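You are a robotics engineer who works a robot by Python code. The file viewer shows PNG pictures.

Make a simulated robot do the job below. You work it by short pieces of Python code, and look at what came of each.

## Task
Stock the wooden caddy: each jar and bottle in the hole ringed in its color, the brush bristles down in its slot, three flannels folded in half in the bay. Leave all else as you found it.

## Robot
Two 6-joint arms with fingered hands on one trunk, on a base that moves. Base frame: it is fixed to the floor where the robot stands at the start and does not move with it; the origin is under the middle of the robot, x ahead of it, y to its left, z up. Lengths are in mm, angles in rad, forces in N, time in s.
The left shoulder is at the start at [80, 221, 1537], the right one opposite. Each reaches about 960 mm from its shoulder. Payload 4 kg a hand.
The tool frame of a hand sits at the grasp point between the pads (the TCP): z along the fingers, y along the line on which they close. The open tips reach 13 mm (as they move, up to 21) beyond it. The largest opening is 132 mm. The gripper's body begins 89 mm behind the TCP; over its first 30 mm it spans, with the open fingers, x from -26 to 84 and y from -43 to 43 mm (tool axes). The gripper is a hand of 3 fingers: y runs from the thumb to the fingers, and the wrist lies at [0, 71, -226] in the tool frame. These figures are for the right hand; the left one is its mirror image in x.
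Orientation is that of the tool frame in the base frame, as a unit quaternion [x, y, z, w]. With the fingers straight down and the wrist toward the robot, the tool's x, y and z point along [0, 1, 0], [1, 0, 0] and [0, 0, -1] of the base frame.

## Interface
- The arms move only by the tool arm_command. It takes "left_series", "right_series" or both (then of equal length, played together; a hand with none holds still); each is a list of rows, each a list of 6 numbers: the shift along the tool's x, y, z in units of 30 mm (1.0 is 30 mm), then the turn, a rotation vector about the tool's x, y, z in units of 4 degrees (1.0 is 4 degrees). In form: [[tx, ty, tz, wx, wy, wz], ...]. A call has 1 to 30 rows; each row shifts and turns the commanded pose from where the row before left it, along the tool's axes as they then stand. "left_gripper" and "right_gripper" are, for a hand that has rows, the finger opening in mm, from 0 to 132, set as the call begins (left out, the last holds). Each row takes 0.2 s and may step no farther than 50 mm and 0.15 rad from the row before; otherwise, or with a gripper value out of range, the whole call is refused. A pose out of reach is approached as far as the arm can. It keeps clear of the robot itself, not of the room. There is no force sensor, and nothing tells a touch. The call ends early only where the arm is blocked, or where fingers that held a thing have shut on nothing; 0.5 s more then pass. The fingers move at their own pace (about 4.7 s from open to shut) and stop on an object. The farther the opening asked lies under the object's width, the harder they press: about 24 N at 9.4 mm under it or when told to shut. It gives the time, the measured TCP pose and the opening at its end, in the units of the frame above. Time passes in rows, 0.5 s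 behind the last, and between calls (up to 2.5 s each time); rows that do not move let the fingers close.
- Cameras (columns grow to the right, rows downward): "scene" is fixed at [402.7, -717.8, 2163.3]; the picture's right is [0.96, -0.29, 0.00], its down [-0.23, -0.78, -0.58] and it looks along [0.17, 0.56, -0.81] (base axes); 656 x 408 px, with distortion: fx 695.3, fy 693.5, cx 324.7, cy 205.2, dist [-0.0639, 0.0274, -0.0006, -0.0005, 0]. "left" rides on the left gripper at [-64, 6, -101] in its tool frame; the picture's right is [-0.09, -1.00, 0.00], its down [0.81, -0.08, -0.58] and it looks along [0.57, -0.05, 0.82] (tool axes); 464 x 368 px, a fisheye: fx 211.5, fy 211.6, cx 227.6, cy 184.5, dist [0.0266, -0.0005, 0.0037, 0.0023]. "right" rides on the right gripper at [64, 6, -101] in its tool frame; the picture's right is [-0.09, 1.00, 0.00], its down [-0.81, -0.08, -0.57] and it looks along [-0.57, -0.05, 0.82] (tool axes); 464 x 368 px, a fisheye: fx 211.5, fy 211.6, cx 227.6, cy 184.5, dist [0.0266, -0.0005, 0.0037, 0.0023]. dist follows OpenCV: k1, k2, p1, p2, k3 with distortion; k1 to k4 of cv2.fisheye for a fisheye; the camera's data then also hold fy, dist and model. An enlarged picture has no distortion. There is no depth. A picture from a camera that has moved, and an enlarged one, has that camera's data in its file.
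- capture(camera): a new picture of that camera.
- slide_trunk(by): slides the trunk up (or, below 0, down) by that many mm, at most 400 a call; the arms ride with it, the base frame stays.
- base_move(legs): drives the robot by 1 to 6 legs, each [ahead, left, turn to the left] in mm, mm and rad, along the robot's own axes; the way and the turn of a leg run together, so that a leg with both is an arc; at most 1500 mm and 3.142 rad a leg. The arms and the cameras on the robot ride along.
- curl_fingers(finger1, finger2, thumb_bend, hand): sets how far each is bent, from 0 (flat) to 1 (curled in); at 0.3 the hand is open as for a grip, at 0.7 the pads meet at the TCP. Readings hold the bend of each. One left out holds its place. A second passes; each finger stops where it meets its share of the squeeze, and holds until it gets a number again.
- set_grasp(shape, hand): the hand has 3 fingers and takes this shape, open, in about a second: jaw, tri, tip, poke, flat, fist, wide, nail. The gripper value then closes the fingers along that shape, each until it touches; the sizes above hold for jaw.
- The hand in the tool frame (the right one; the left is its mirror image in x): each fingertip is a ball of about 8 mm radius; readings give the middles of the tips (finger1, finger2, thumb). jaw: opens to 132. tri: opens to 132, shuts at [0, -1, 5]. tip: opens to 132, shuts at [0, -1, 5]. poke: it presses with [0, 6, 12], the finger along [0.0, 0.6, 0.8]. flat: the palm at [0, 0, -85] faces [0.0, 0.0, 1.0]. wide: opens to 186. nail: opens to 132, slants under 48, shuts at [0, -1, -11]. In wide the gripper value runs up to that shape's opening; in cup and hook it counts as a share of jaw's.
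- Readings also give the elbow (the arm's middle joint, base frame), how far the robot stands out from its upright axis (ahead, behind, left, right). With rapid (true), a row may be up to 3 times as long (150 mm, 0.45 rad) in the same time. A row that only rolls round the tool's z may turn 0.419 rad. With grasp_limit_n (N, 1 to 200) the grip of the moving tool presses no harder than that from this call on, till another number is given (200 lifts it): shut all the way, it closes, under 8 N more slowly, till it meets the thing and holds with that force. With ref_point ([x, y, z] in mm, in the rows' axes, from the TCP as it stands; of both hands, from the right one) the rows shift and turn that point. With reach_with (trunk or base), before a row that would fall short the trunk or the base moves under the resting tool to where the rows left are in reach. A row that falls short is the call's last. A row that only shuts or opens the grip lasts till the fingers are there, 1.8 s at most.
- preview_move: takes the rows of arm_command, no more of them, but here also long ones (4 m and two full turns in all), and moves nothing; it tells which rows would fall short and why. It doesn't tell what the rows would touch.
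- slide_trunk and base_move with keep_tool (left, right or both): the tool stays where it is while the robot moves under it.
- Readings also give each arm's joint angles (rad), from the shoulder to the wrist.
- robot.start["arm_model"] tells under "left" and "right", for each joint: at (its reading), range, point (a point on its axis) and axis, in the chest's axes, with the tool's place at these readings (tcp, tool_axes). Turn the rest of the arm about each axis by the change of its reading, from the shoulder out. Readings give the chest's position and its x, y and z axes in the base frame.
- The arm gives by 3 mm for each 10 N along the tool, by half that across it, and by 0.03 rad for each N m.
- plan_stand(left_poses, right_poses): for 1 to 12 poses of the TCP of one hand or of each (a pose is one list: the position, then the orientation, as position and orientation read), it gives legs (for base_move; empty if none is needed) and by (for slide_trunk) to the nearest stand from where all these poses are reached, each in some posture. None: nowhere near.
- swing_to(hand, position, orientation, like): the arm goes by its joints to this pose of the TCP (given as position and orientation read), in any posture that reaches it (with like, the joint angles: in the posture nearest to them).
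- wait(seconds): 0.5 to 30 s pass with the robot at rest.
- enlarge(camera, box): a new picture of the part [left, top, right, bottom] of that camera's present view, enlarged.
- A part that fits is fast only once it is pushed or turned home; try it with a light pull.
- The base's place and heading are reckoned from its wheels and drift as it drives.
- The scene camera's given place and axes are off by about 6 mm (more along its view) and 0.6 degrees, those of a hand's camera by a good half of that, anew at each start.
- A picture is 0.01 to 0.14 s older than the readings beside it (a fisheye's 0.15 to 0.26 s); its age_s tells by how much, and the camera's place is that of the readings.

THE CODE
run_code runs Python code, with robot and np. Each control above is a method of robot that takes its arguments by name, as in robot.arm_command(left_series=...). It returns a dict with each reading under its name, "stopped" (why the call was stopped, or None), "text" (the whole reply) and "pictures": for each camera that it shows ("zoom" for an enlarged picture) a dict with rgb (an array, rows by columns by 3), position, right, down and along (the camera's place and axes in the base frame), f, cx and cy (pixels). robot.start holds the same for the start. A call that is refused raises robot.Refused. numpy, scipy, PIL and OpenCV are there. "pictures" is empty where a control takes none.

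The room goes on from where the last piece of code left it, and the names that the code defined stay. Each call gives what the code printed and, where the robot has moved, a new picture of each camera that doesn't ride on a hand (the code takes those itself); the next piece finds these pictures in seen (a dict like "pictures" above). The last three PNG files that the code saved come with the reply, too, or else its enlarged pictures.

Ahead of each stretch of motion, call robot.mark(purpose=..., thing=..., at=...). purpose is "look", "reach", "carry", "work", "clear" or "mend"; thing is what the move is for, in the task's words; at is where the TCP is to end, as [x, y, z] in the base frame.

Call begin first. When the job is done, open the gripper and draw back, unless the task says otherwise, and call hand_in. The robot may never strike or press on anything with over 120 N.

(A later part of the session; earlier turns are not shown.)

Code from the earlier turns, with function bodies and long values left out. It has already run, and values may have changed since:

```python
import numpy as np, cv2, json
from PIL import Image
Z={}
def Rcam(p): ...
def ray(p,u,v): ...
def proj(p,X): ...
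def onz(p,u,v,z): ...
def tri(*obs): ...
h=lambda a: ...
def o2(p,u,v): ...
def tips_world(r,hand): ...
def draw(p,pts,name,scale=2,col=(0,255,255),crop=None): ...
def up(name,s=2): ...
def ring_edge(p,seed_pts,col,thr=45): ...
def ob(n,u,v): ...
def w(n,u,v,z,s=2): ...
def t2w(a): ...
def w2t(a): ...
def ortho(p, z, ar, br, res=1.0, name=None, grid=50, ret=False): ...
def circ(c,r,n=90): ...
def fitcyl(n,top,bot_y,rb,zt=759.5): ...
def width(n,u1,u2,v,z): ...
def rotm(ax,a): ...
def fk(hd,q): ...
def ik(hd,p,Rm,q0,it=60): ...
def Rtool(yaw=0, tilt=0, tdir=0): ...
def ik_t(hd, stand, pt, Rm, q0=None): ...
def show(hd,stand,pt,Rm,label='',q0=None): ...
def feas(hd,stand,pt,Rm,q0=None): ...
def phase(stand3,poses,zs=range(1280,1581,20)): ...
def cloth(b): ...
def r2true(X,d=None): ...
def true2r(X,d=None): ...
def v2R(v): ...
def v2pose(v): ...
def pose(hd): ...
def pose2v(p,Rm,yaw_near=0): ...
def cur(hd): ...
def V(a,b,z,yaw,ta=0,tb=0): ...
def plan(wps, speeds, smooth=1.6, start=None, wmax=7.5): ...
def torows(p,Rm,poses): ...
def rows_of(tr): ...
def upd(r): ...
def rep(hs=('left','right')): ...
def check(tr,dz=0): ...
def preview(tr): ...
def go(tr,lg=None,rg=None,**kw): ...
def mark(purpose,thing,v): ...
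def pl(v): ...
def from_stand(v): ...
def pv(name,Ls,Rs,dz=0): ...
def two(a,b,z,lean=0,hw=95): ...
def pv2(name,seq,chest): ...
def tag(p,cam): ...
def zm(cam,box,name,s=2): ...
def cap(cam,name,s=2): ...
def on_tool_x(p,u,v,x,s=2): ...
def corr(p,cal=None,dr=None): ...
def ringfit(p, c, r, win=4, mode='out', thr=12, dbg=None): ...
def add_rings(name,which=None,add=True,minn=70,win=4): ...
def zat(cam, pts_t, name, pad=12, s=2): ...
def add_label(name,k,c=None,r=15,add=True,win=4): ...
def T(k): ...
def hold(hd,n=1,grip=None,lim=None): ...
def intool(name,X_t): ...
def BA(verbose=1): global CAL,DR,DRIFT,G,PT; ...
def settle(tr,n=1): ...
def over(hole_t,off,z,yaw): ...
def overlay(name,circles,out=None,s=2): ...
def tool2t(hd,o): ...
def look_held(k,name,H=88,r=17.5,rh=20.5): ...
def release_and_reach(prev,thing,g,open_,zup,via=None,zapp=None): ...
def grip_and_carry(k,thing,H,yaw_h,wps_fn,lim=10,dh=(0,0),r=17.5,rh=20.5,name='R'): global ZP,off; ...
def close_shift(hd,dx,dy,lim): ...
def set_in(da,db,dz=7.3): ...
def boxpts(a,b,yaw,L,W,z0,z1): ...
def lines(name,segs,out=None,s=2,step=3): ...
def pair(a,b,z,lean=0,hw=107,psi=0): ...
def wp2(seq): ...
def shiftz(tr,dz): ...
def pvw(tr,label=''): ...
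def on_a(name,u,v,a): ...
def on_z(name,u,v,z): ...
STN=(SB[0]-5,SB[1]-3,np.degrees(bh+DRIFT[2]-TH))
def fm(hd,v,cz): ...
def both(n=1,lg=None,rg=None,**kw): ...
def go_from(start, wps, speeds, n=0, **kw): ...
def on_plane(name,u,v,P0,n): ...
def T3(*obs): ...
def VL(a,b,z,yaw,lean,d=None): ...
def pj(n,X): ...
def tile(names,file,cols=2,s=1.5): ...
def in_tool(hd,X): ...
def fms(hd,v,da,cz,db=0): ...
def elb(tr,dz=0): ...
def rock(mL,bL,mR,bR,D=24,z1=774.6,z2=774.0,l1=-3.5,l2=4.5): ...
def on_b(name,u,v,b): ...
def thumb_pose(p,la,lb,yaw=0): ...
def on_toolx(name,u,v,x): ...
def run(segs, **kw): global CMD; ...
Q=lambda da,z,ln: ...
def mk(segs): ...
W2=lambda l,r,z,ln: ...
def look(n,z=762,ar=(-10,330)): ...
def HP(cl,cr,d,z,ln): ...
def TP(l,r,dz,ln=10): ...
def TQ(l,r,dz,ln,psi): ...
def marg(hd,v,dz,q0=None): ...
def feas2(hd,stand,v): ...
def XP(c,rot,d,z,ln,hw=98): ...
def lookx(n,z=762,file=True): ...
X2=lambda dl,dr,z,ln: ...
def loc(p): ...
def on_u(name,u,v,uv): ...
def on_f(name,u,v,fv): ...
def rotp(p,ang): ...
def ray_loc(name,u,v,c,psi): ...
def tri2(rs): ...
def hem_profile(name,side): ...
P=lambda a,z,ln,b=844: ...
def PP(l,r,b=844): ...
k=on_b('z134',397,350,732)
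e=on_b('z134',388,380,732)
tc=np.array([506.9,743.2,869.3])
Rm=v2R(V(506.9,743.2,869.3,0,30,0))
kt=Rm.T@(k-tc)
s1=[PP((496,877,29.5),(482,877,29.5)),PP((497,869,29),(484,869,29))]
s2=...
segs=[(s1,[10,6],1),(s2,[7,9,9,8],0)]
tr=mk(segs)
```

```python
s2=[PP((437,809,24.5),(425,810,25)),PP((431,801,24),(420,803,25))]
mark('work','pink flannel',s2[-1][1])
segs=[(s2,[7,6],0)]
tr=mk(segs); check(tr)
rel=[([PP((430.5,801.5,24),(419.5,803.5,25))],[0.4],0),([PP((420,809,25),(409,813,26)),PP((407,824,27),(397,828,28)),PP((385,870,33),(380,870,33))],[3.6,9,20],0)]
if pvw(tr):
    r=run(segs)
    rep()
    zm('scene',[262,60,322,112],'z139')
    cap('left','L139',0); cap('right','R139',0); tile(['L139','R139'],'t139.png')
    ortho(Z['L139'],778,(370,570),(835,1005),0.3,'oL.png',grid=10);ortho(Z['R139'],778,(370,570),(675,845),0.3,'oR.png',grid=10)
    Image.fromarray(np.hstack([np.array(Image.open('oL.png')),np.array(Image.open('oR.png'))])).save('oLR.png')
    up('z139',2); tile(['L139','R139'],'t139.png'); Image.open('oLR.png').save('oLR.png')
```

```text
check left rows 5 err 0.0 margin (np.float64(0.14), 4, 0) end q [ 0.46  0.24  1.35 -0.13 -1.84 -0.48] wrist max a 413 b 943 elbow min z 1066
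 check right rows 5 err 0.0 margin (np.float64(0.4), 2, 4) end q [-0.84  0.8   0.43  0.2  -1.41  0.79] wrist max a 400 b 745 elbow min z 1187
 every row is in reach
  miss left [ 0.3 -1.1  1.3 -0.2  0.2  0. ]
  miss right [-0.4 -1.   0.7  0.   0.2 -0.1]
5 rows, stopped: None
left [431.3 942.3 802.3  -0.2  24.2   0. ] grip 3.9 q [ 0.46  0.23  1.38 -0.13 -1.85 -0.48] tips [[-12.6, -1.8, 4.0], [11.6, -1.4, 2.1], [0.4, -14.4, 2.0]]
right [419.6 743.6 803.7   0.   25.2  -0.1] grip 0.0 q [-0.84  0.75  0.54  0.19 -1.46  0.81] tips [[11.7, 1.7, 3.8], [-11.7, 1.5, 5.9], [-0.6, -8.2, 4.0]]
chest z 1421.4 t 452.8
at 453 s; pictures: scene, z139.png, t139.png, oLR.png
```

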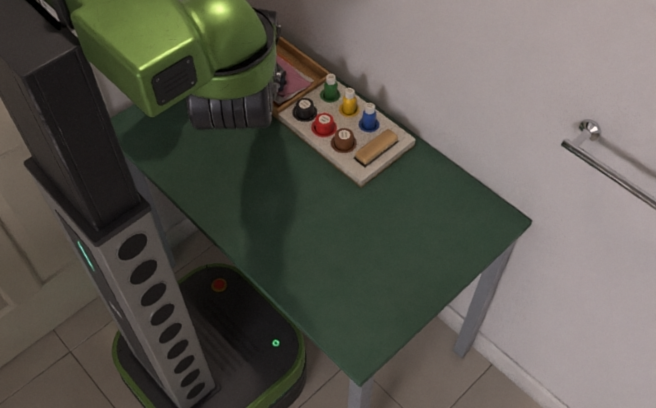

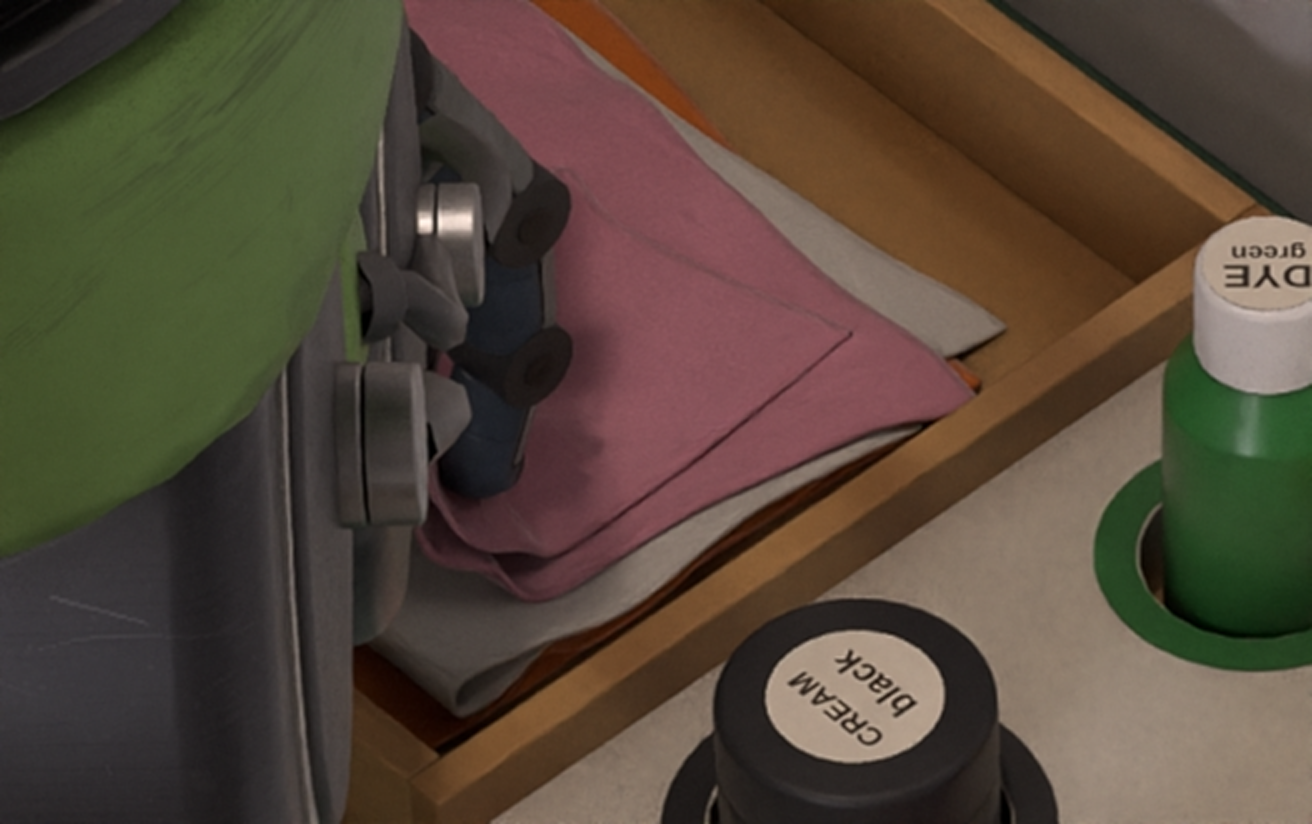

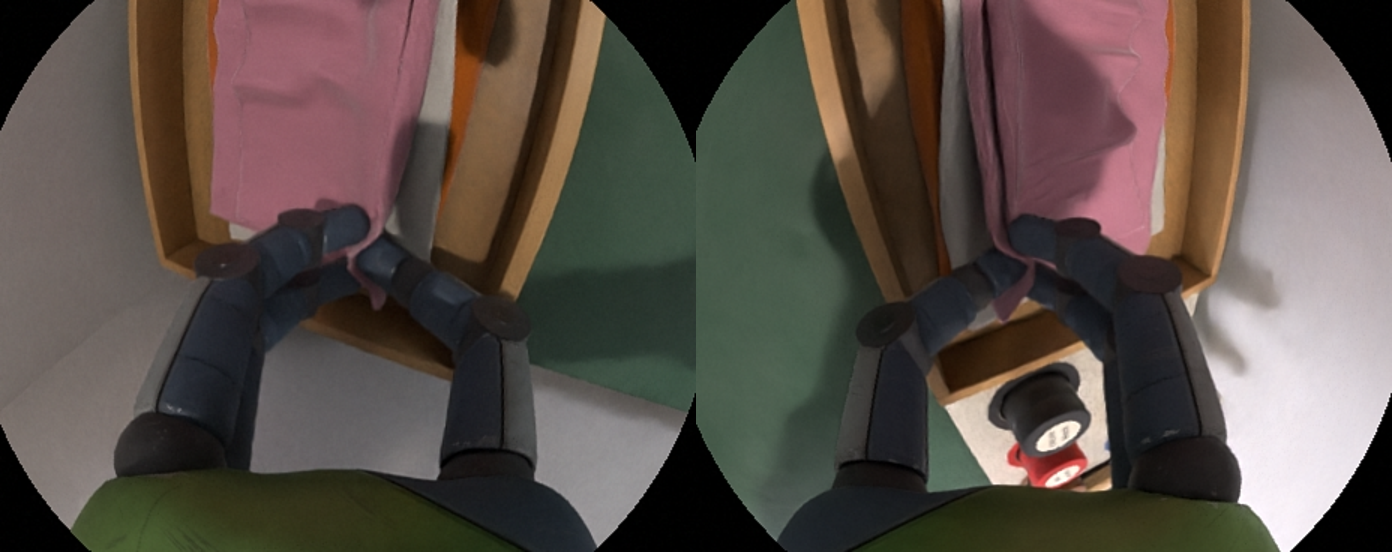

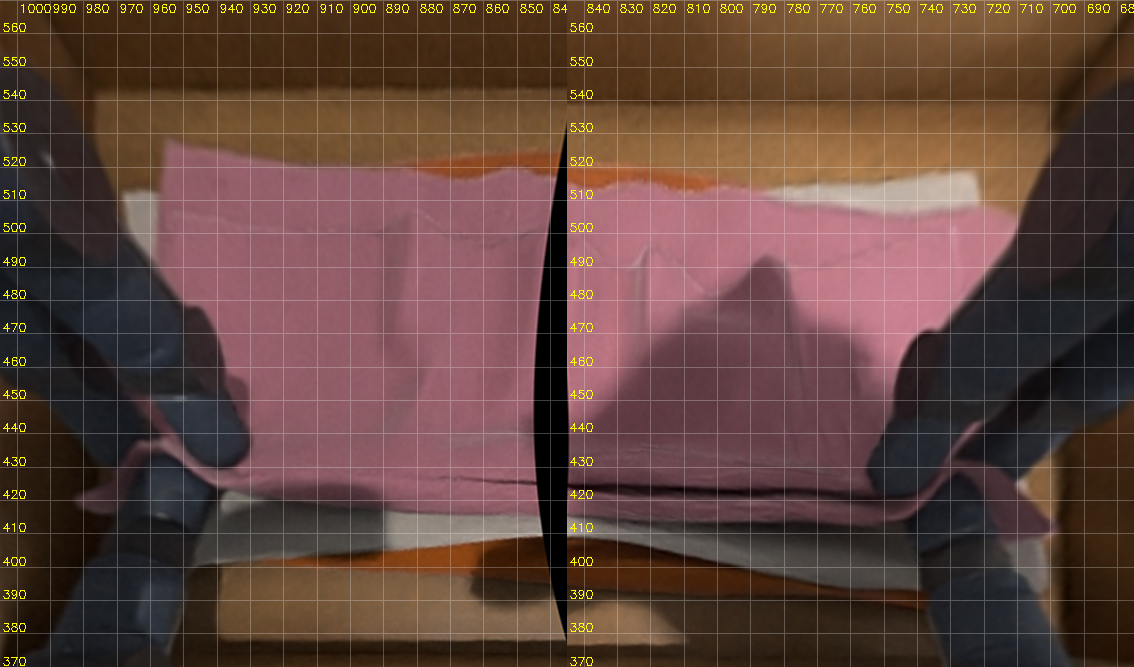

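```python
rel=[([PP((430.5,801.5,24),(419.5,803.5,25))],[0.6],0),([PP((423,808,25),(412,812,26)),PP((414,826,27),(404,829,28)),PP((395,875,33),(392,875,33))],[3.4,9,20],0)]
mark('clear','pink flannel',rel[-1][0][-1][1])
tr=mk(rel); check(tr); print(tr['right'][:,[0,2,4]].round(0).tolist())
if pvw(tr):
    r=run(rel,left_gripper=28,right_gripper=28)
    rep()
    zm('scene',[250,40,330,118],'z140')
    cap('left','L140',0); cap('right','R140',0); tile(['L140','R140'],'t140.png')
    ortho(Z['L140'],779,(360,570),(835,1005),0.3,'oL.png',grid=10);ortho(Z['R140'],779,(360,570),(675,845),0.3,'oR.png',grid=10)
    Image.fromarray(np.hstack([np.array(Image.open('oL.png')),np.array(Image.open('oR.png'))])).save('oLR.png')
    up('z140',2); tile(['L140','R140'],'t140.png'); Image.open('oLR.png').save('oLR.png')
```

```text
check left rows 13 err 0.0 margin (np.float64(0.07), 4, 12) end q [ 0.54  0.07  1.76 -0.07 -1.94 -0.56] wrist max a 404 b 943 elbow min z 1050
 check right rows 13 err 0.0 margin (np.float64(0.3), 4, 12) end q [-0.92  0.53  1.11  0.1  -1.71  0.93] wrist max a 389 b 745 elbow min z 1117
[[420.0, 803.0, 25.0], [420.0, 803.0, 25.0], [420.0, 804.0, 25.0], [418.0, 805.0, 25.0], [416.0, 807.0, 25.0], [414.0, 809.0, 26.0], [412.0, 812.0, 26.0], [409.0, 818.0, 27.0], [406.0, 825.0, 27.0], [402.0, 835.0, 29.0], [398.0, 851.0, 30.0], [394.0, 867.0, 32.0], [392.0, 875.0, 33.0]]
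 every row is in reach
  miss left [-0.1 -1.   0.9 -0.  -0.1 -0.2]
  miss right [-1.1 -1.3  0.5  0.2 -0.1  0.2]
13 rows, stopped: None
left [394.9 942.4 875.9  -0.   32.9  -0.2] grip 29.1 q [ 0.54  0.07  1.78 -0.07 -1.95 -0.56] tips [[-11.9, 22.1, 6.0], [12.0, 21.7, 5.2], [-0.2, -24.0, 3.7]]
right [390.9 743.2 875.5   0.2  32.9   0.2] grip 28.6 q [-0.92  0.52  1.14  0.1  -1.73  0.93] tips [[12.1, 21.6, 5.0], [-12.2, 22.6, 5.4], [-0.3, -23.0, 3.6]]
chest z 1421.4 t 456.9
at 457 s; pictures: scene, z140.png, t140.png, oLR.png
```

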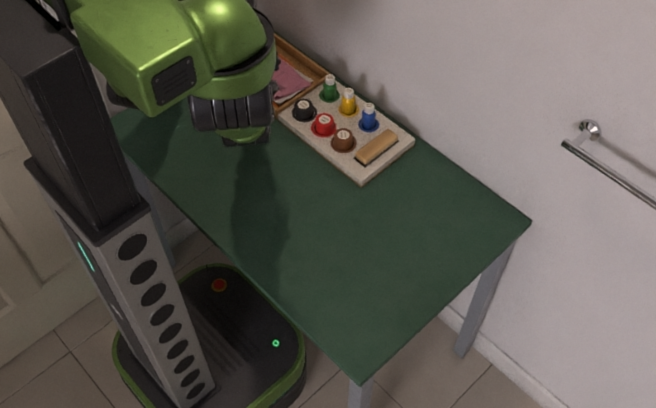

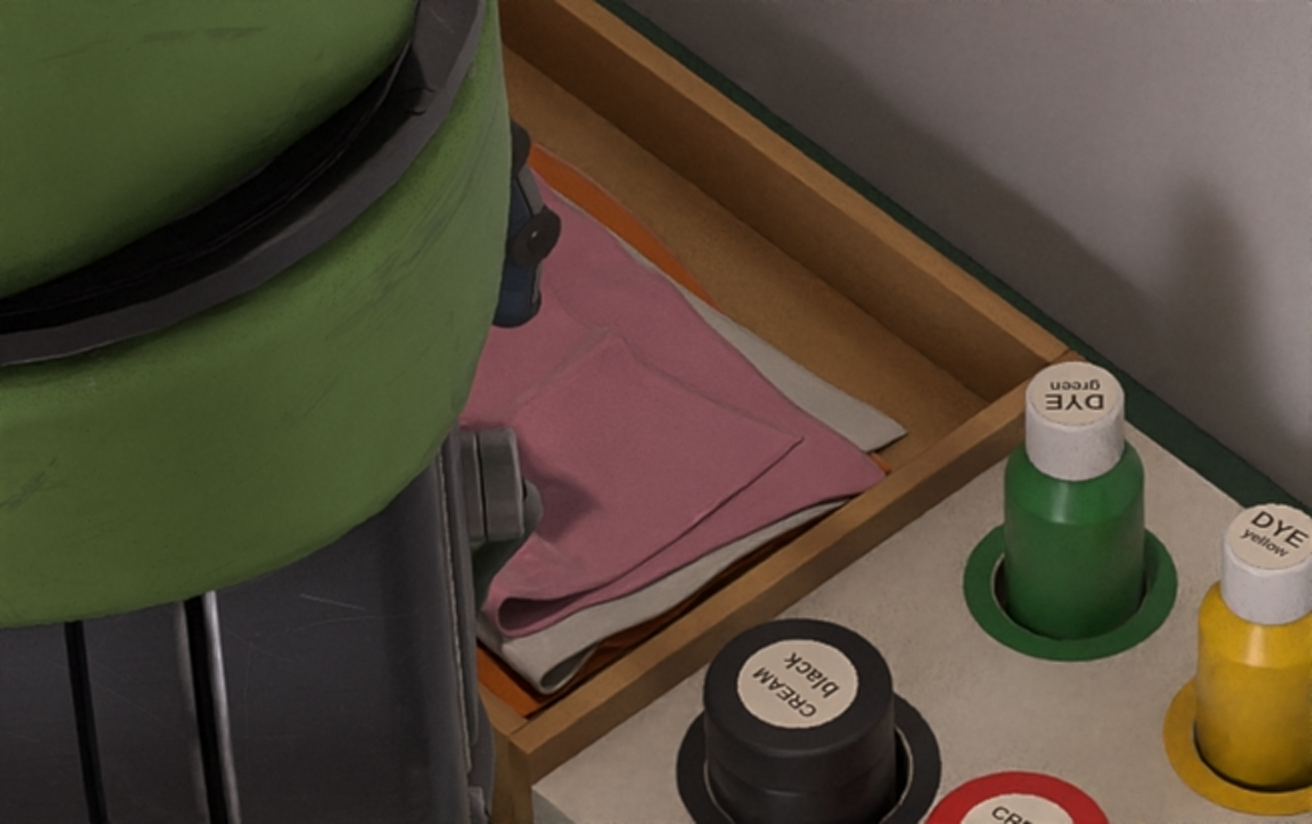

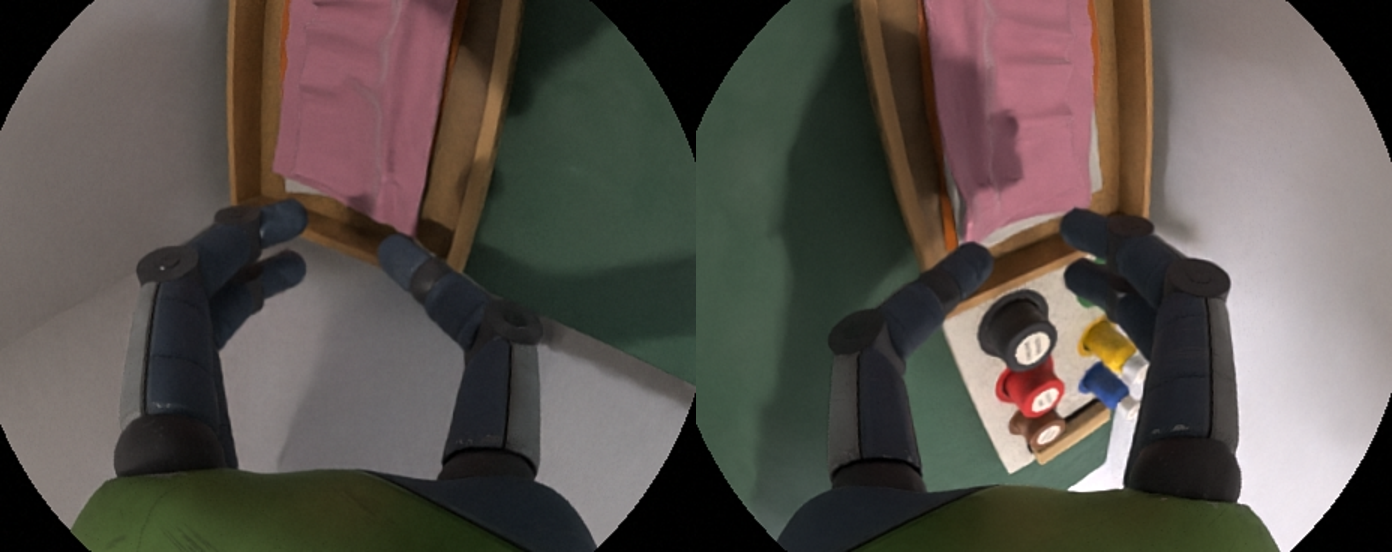

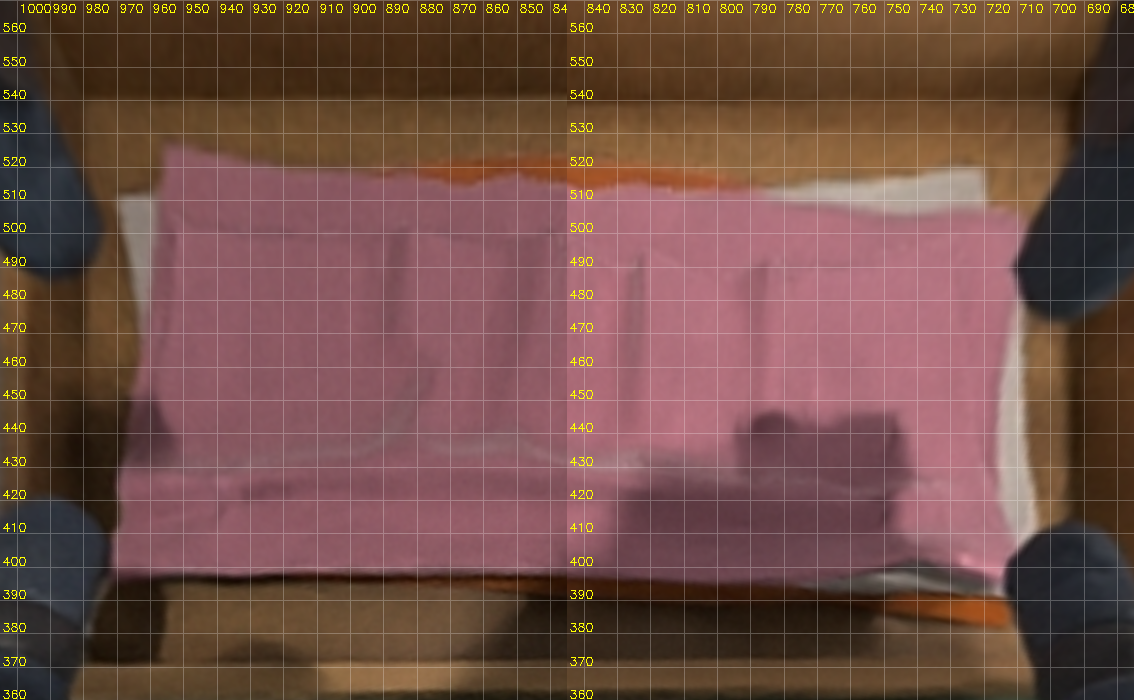

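```python
best=None
for a_,z_,ln in((290,930,48),(300,920,45),(320,910,42)):
    seq=[(V(a_,925,z_,0,ln,0),V(a_-20,690,z_,0,ln,0))]
    tr=mk([(seq,[20],0)]); print(a_,z_,ln); check(tr); ok=pvw(tr)
    if ok and best is None: best=seq
print(best)
zm('left',[165,0,325,175],'zl141'); zm('right',[140,0,300,175],'zr141')
```

```text
290 930 48
 check left rows 9 err 0.0 margin (np.float64(0.07), 4, 0) end q [ 0.79 -0.28  2.21  0.1  -1.82 -0.76] wrist max a 321 b 942 elbow min z 1045
 check right rows 9 err 0.0 margin (np.float64(0.16), 4, 8) end q [-1.17  0.15  1.76 -0.13 -1.85  1.14] wrist max a 317 b 741 elbow min z 1057
 every row is in reach
300 920 45
 check left rows 8 err 0.0 margin (np.float64(0.07), 4, 0) end q [ 0.74 -0.24  2.16  0.06 -1.85 -0.72] wrist max a 321 b 942 elbow min z 1045
 check right rows 8 err 0.0 margin (np.float64(0.16), 4, 7) end q [-1.13  0.17  1.72 -0.08 -1.85  1.11] wrist max a 317 b 741 elbow min z 1059
 every row is in reach
320 910 42
 check left rows 7 err 0.0 margin (np.float64(0.07), 4, 0) end q [ 0.67 -0.18  2.1   0.02 -1.89 -0.66] wrist max a 322 b 942 elbow min z 1045
 check right rows 7 err 0.0 margin (np.float64(0.16), 4, 6) end q [-1.07  0.2   1.66 -0.03 -1.85  1.06] wrist max a 318 b 740 elbow min z 1062
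 every row is in reach
[(array([290., 925., 930.,   0.,  48.,   0.]), array([270., 690., 930.,   0.,  48.,   0.]))]
at 457 s; pictures: scene, zl141.png, zr141.png
```

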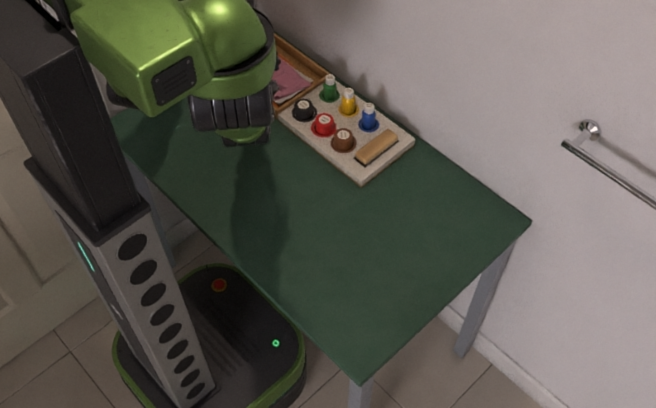

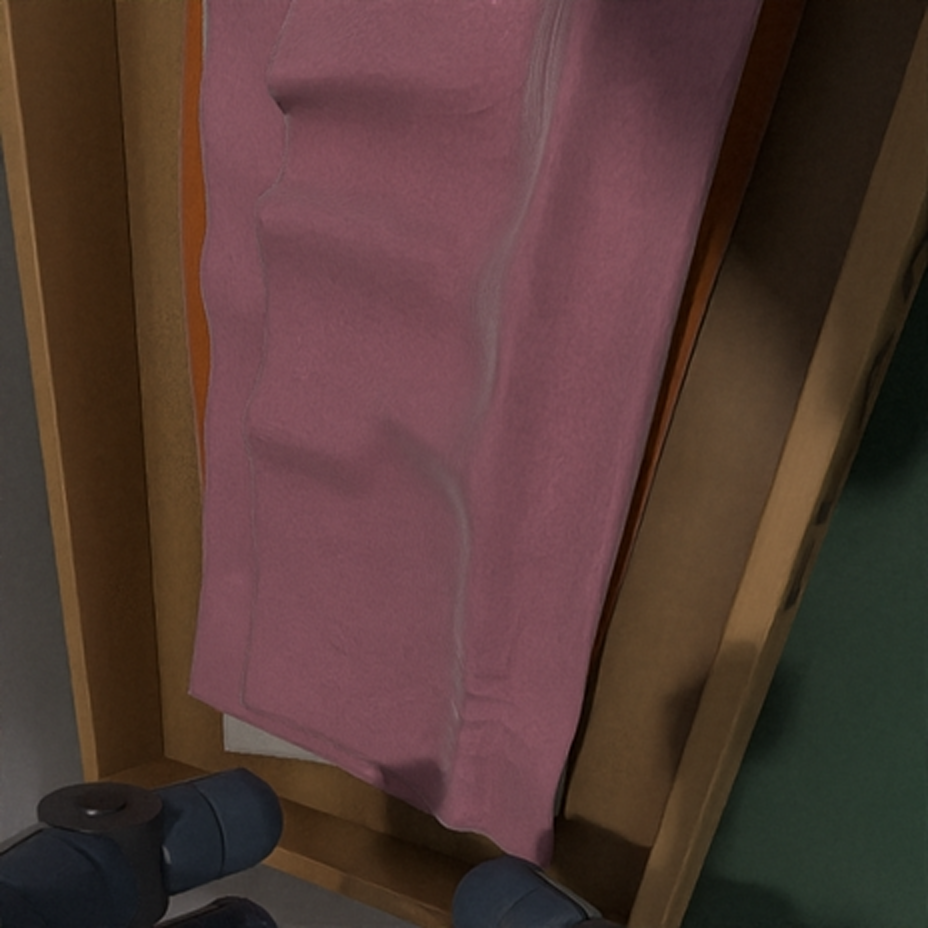

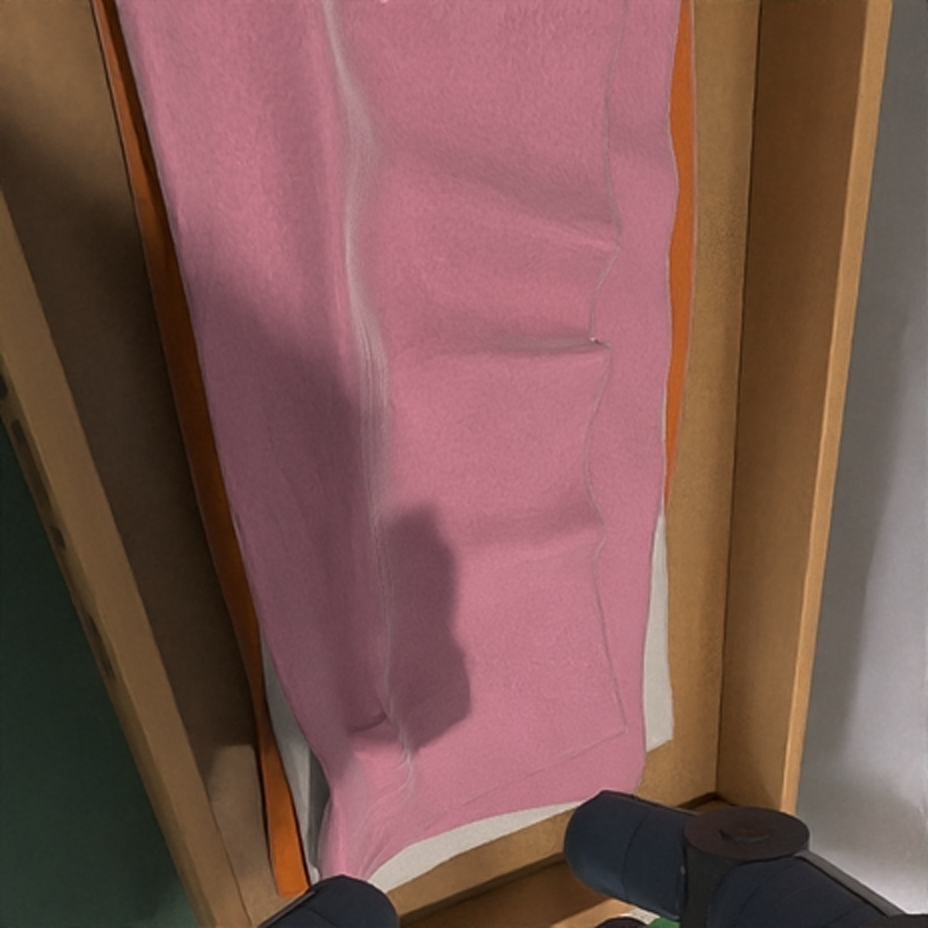

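```python
mark('clear','pink flannel',best[0][1])
r=run([(best,[20],0)],left_gripper=80,right_gripper=80)
rep()
zm('scene',[255,30,435,190],'z142')
cap('left','L142',0); cap('right','R142',0); tile(['L142','R142'],'t142.png')
zat('right',[[365,680,766],[565,680,766],[365,995,766],[565,995,766]],'zr142',pad=6)
```

```text
miss left [-0.1 -1.1  1.1 -0.2  0.2 -0.1]
  miss right [-1.2 -1.7  1.   0.  -0.2 -0.1]
9 rows, stopped: None
left [289.9 923.9 931.1  -0.2  48.2  -0.1] grip 79.0 q [ 0.8  -0.29  2.22  0.1  -1.82 -0.77] tips [[-12.5, 48.8, 4.4], [12.5, 48.4, 4.9], [0.3, -48.7, 3.9]]
right [268.8 688.3 931.    0.   47.8  -0.1] grip 79.5 q [-1.18  0.14  1.77 -0.13 -1.86  1.14] tips [[12.7, 48.7, 5.5], [-11.9, 47.7, 5.0], [0.2, -49.3, 3.9]]
chest z 1421.4 t 459.2
at 459 s; pictures: scene, z142.png, t142.png, zr142.png
```

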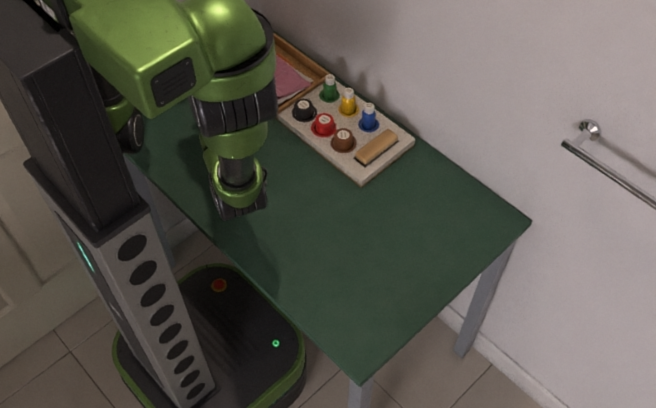

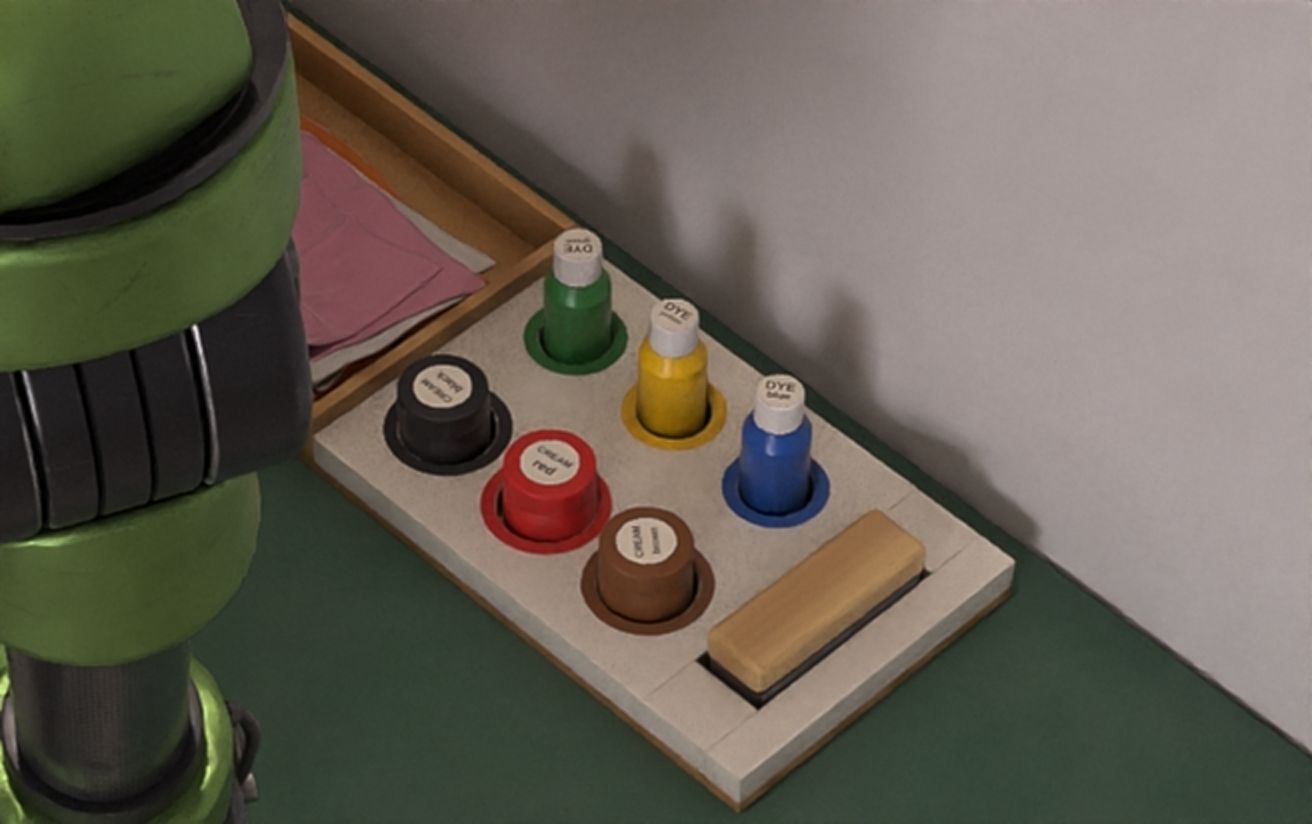

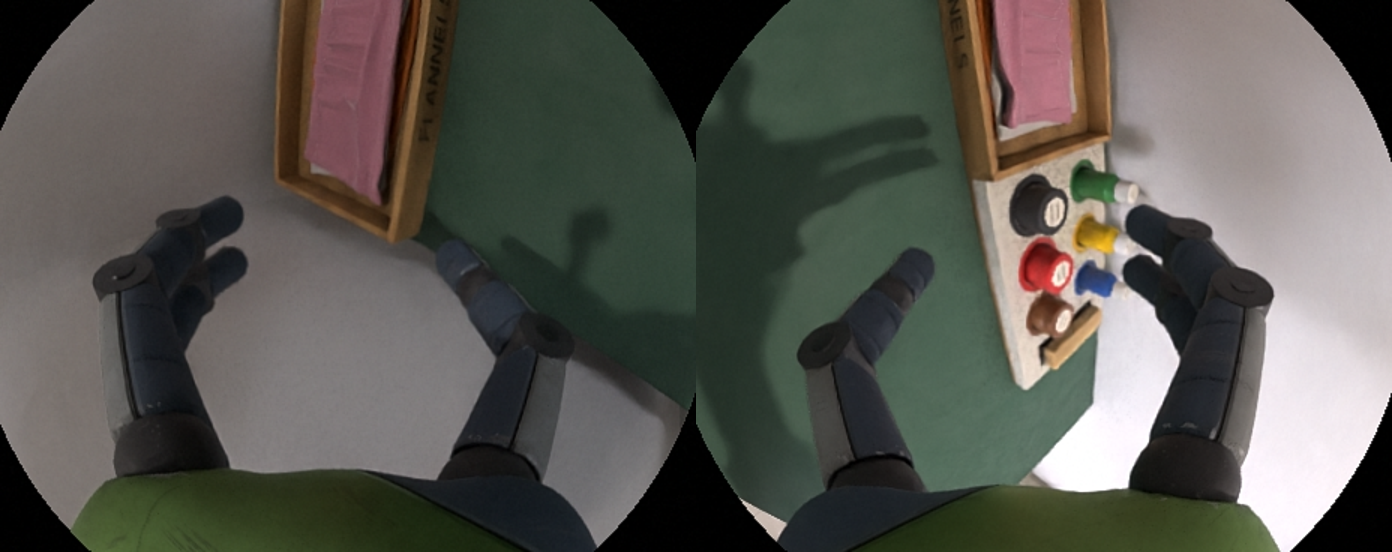

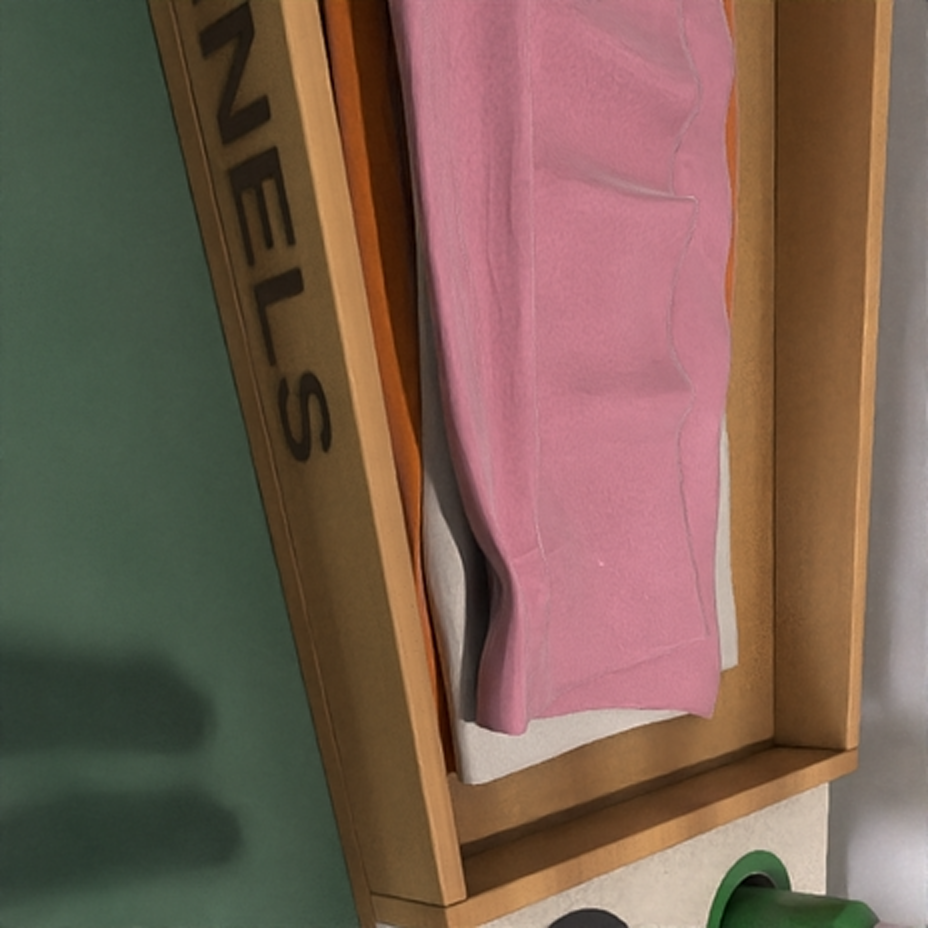

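```python
s0=robot.start['pictures']['scene']['rgb']; s1=cap('scene','s143',0)['rgb']
Image.fromarray(np.hstack([s0,s1])).save('cmp.png')
zat('left',[[365,680,766],[565,680,766],[365,995,766],[565,995,766]],'zl143',pad=6)
```

```text
at 459 s; pictures: cmp.png, zl143.png
```

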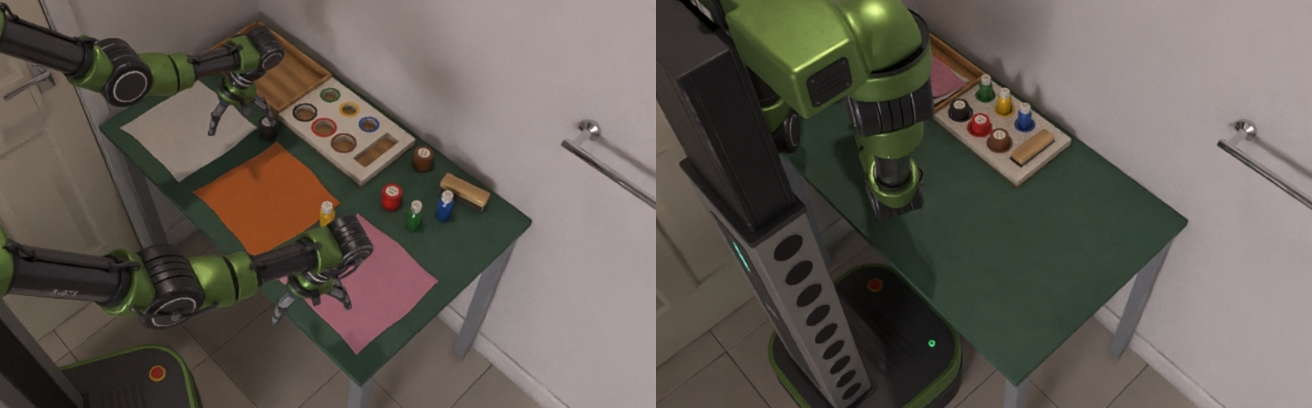

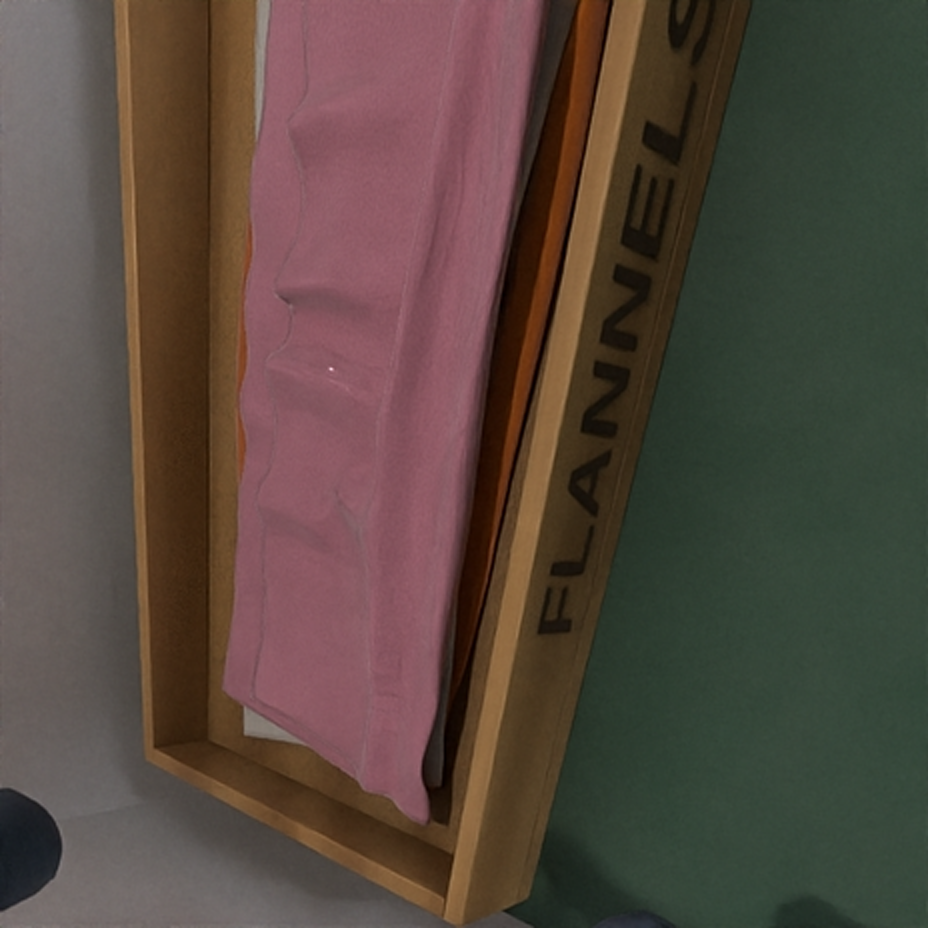

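Request:
hand_in()

```text
Handed in.
```

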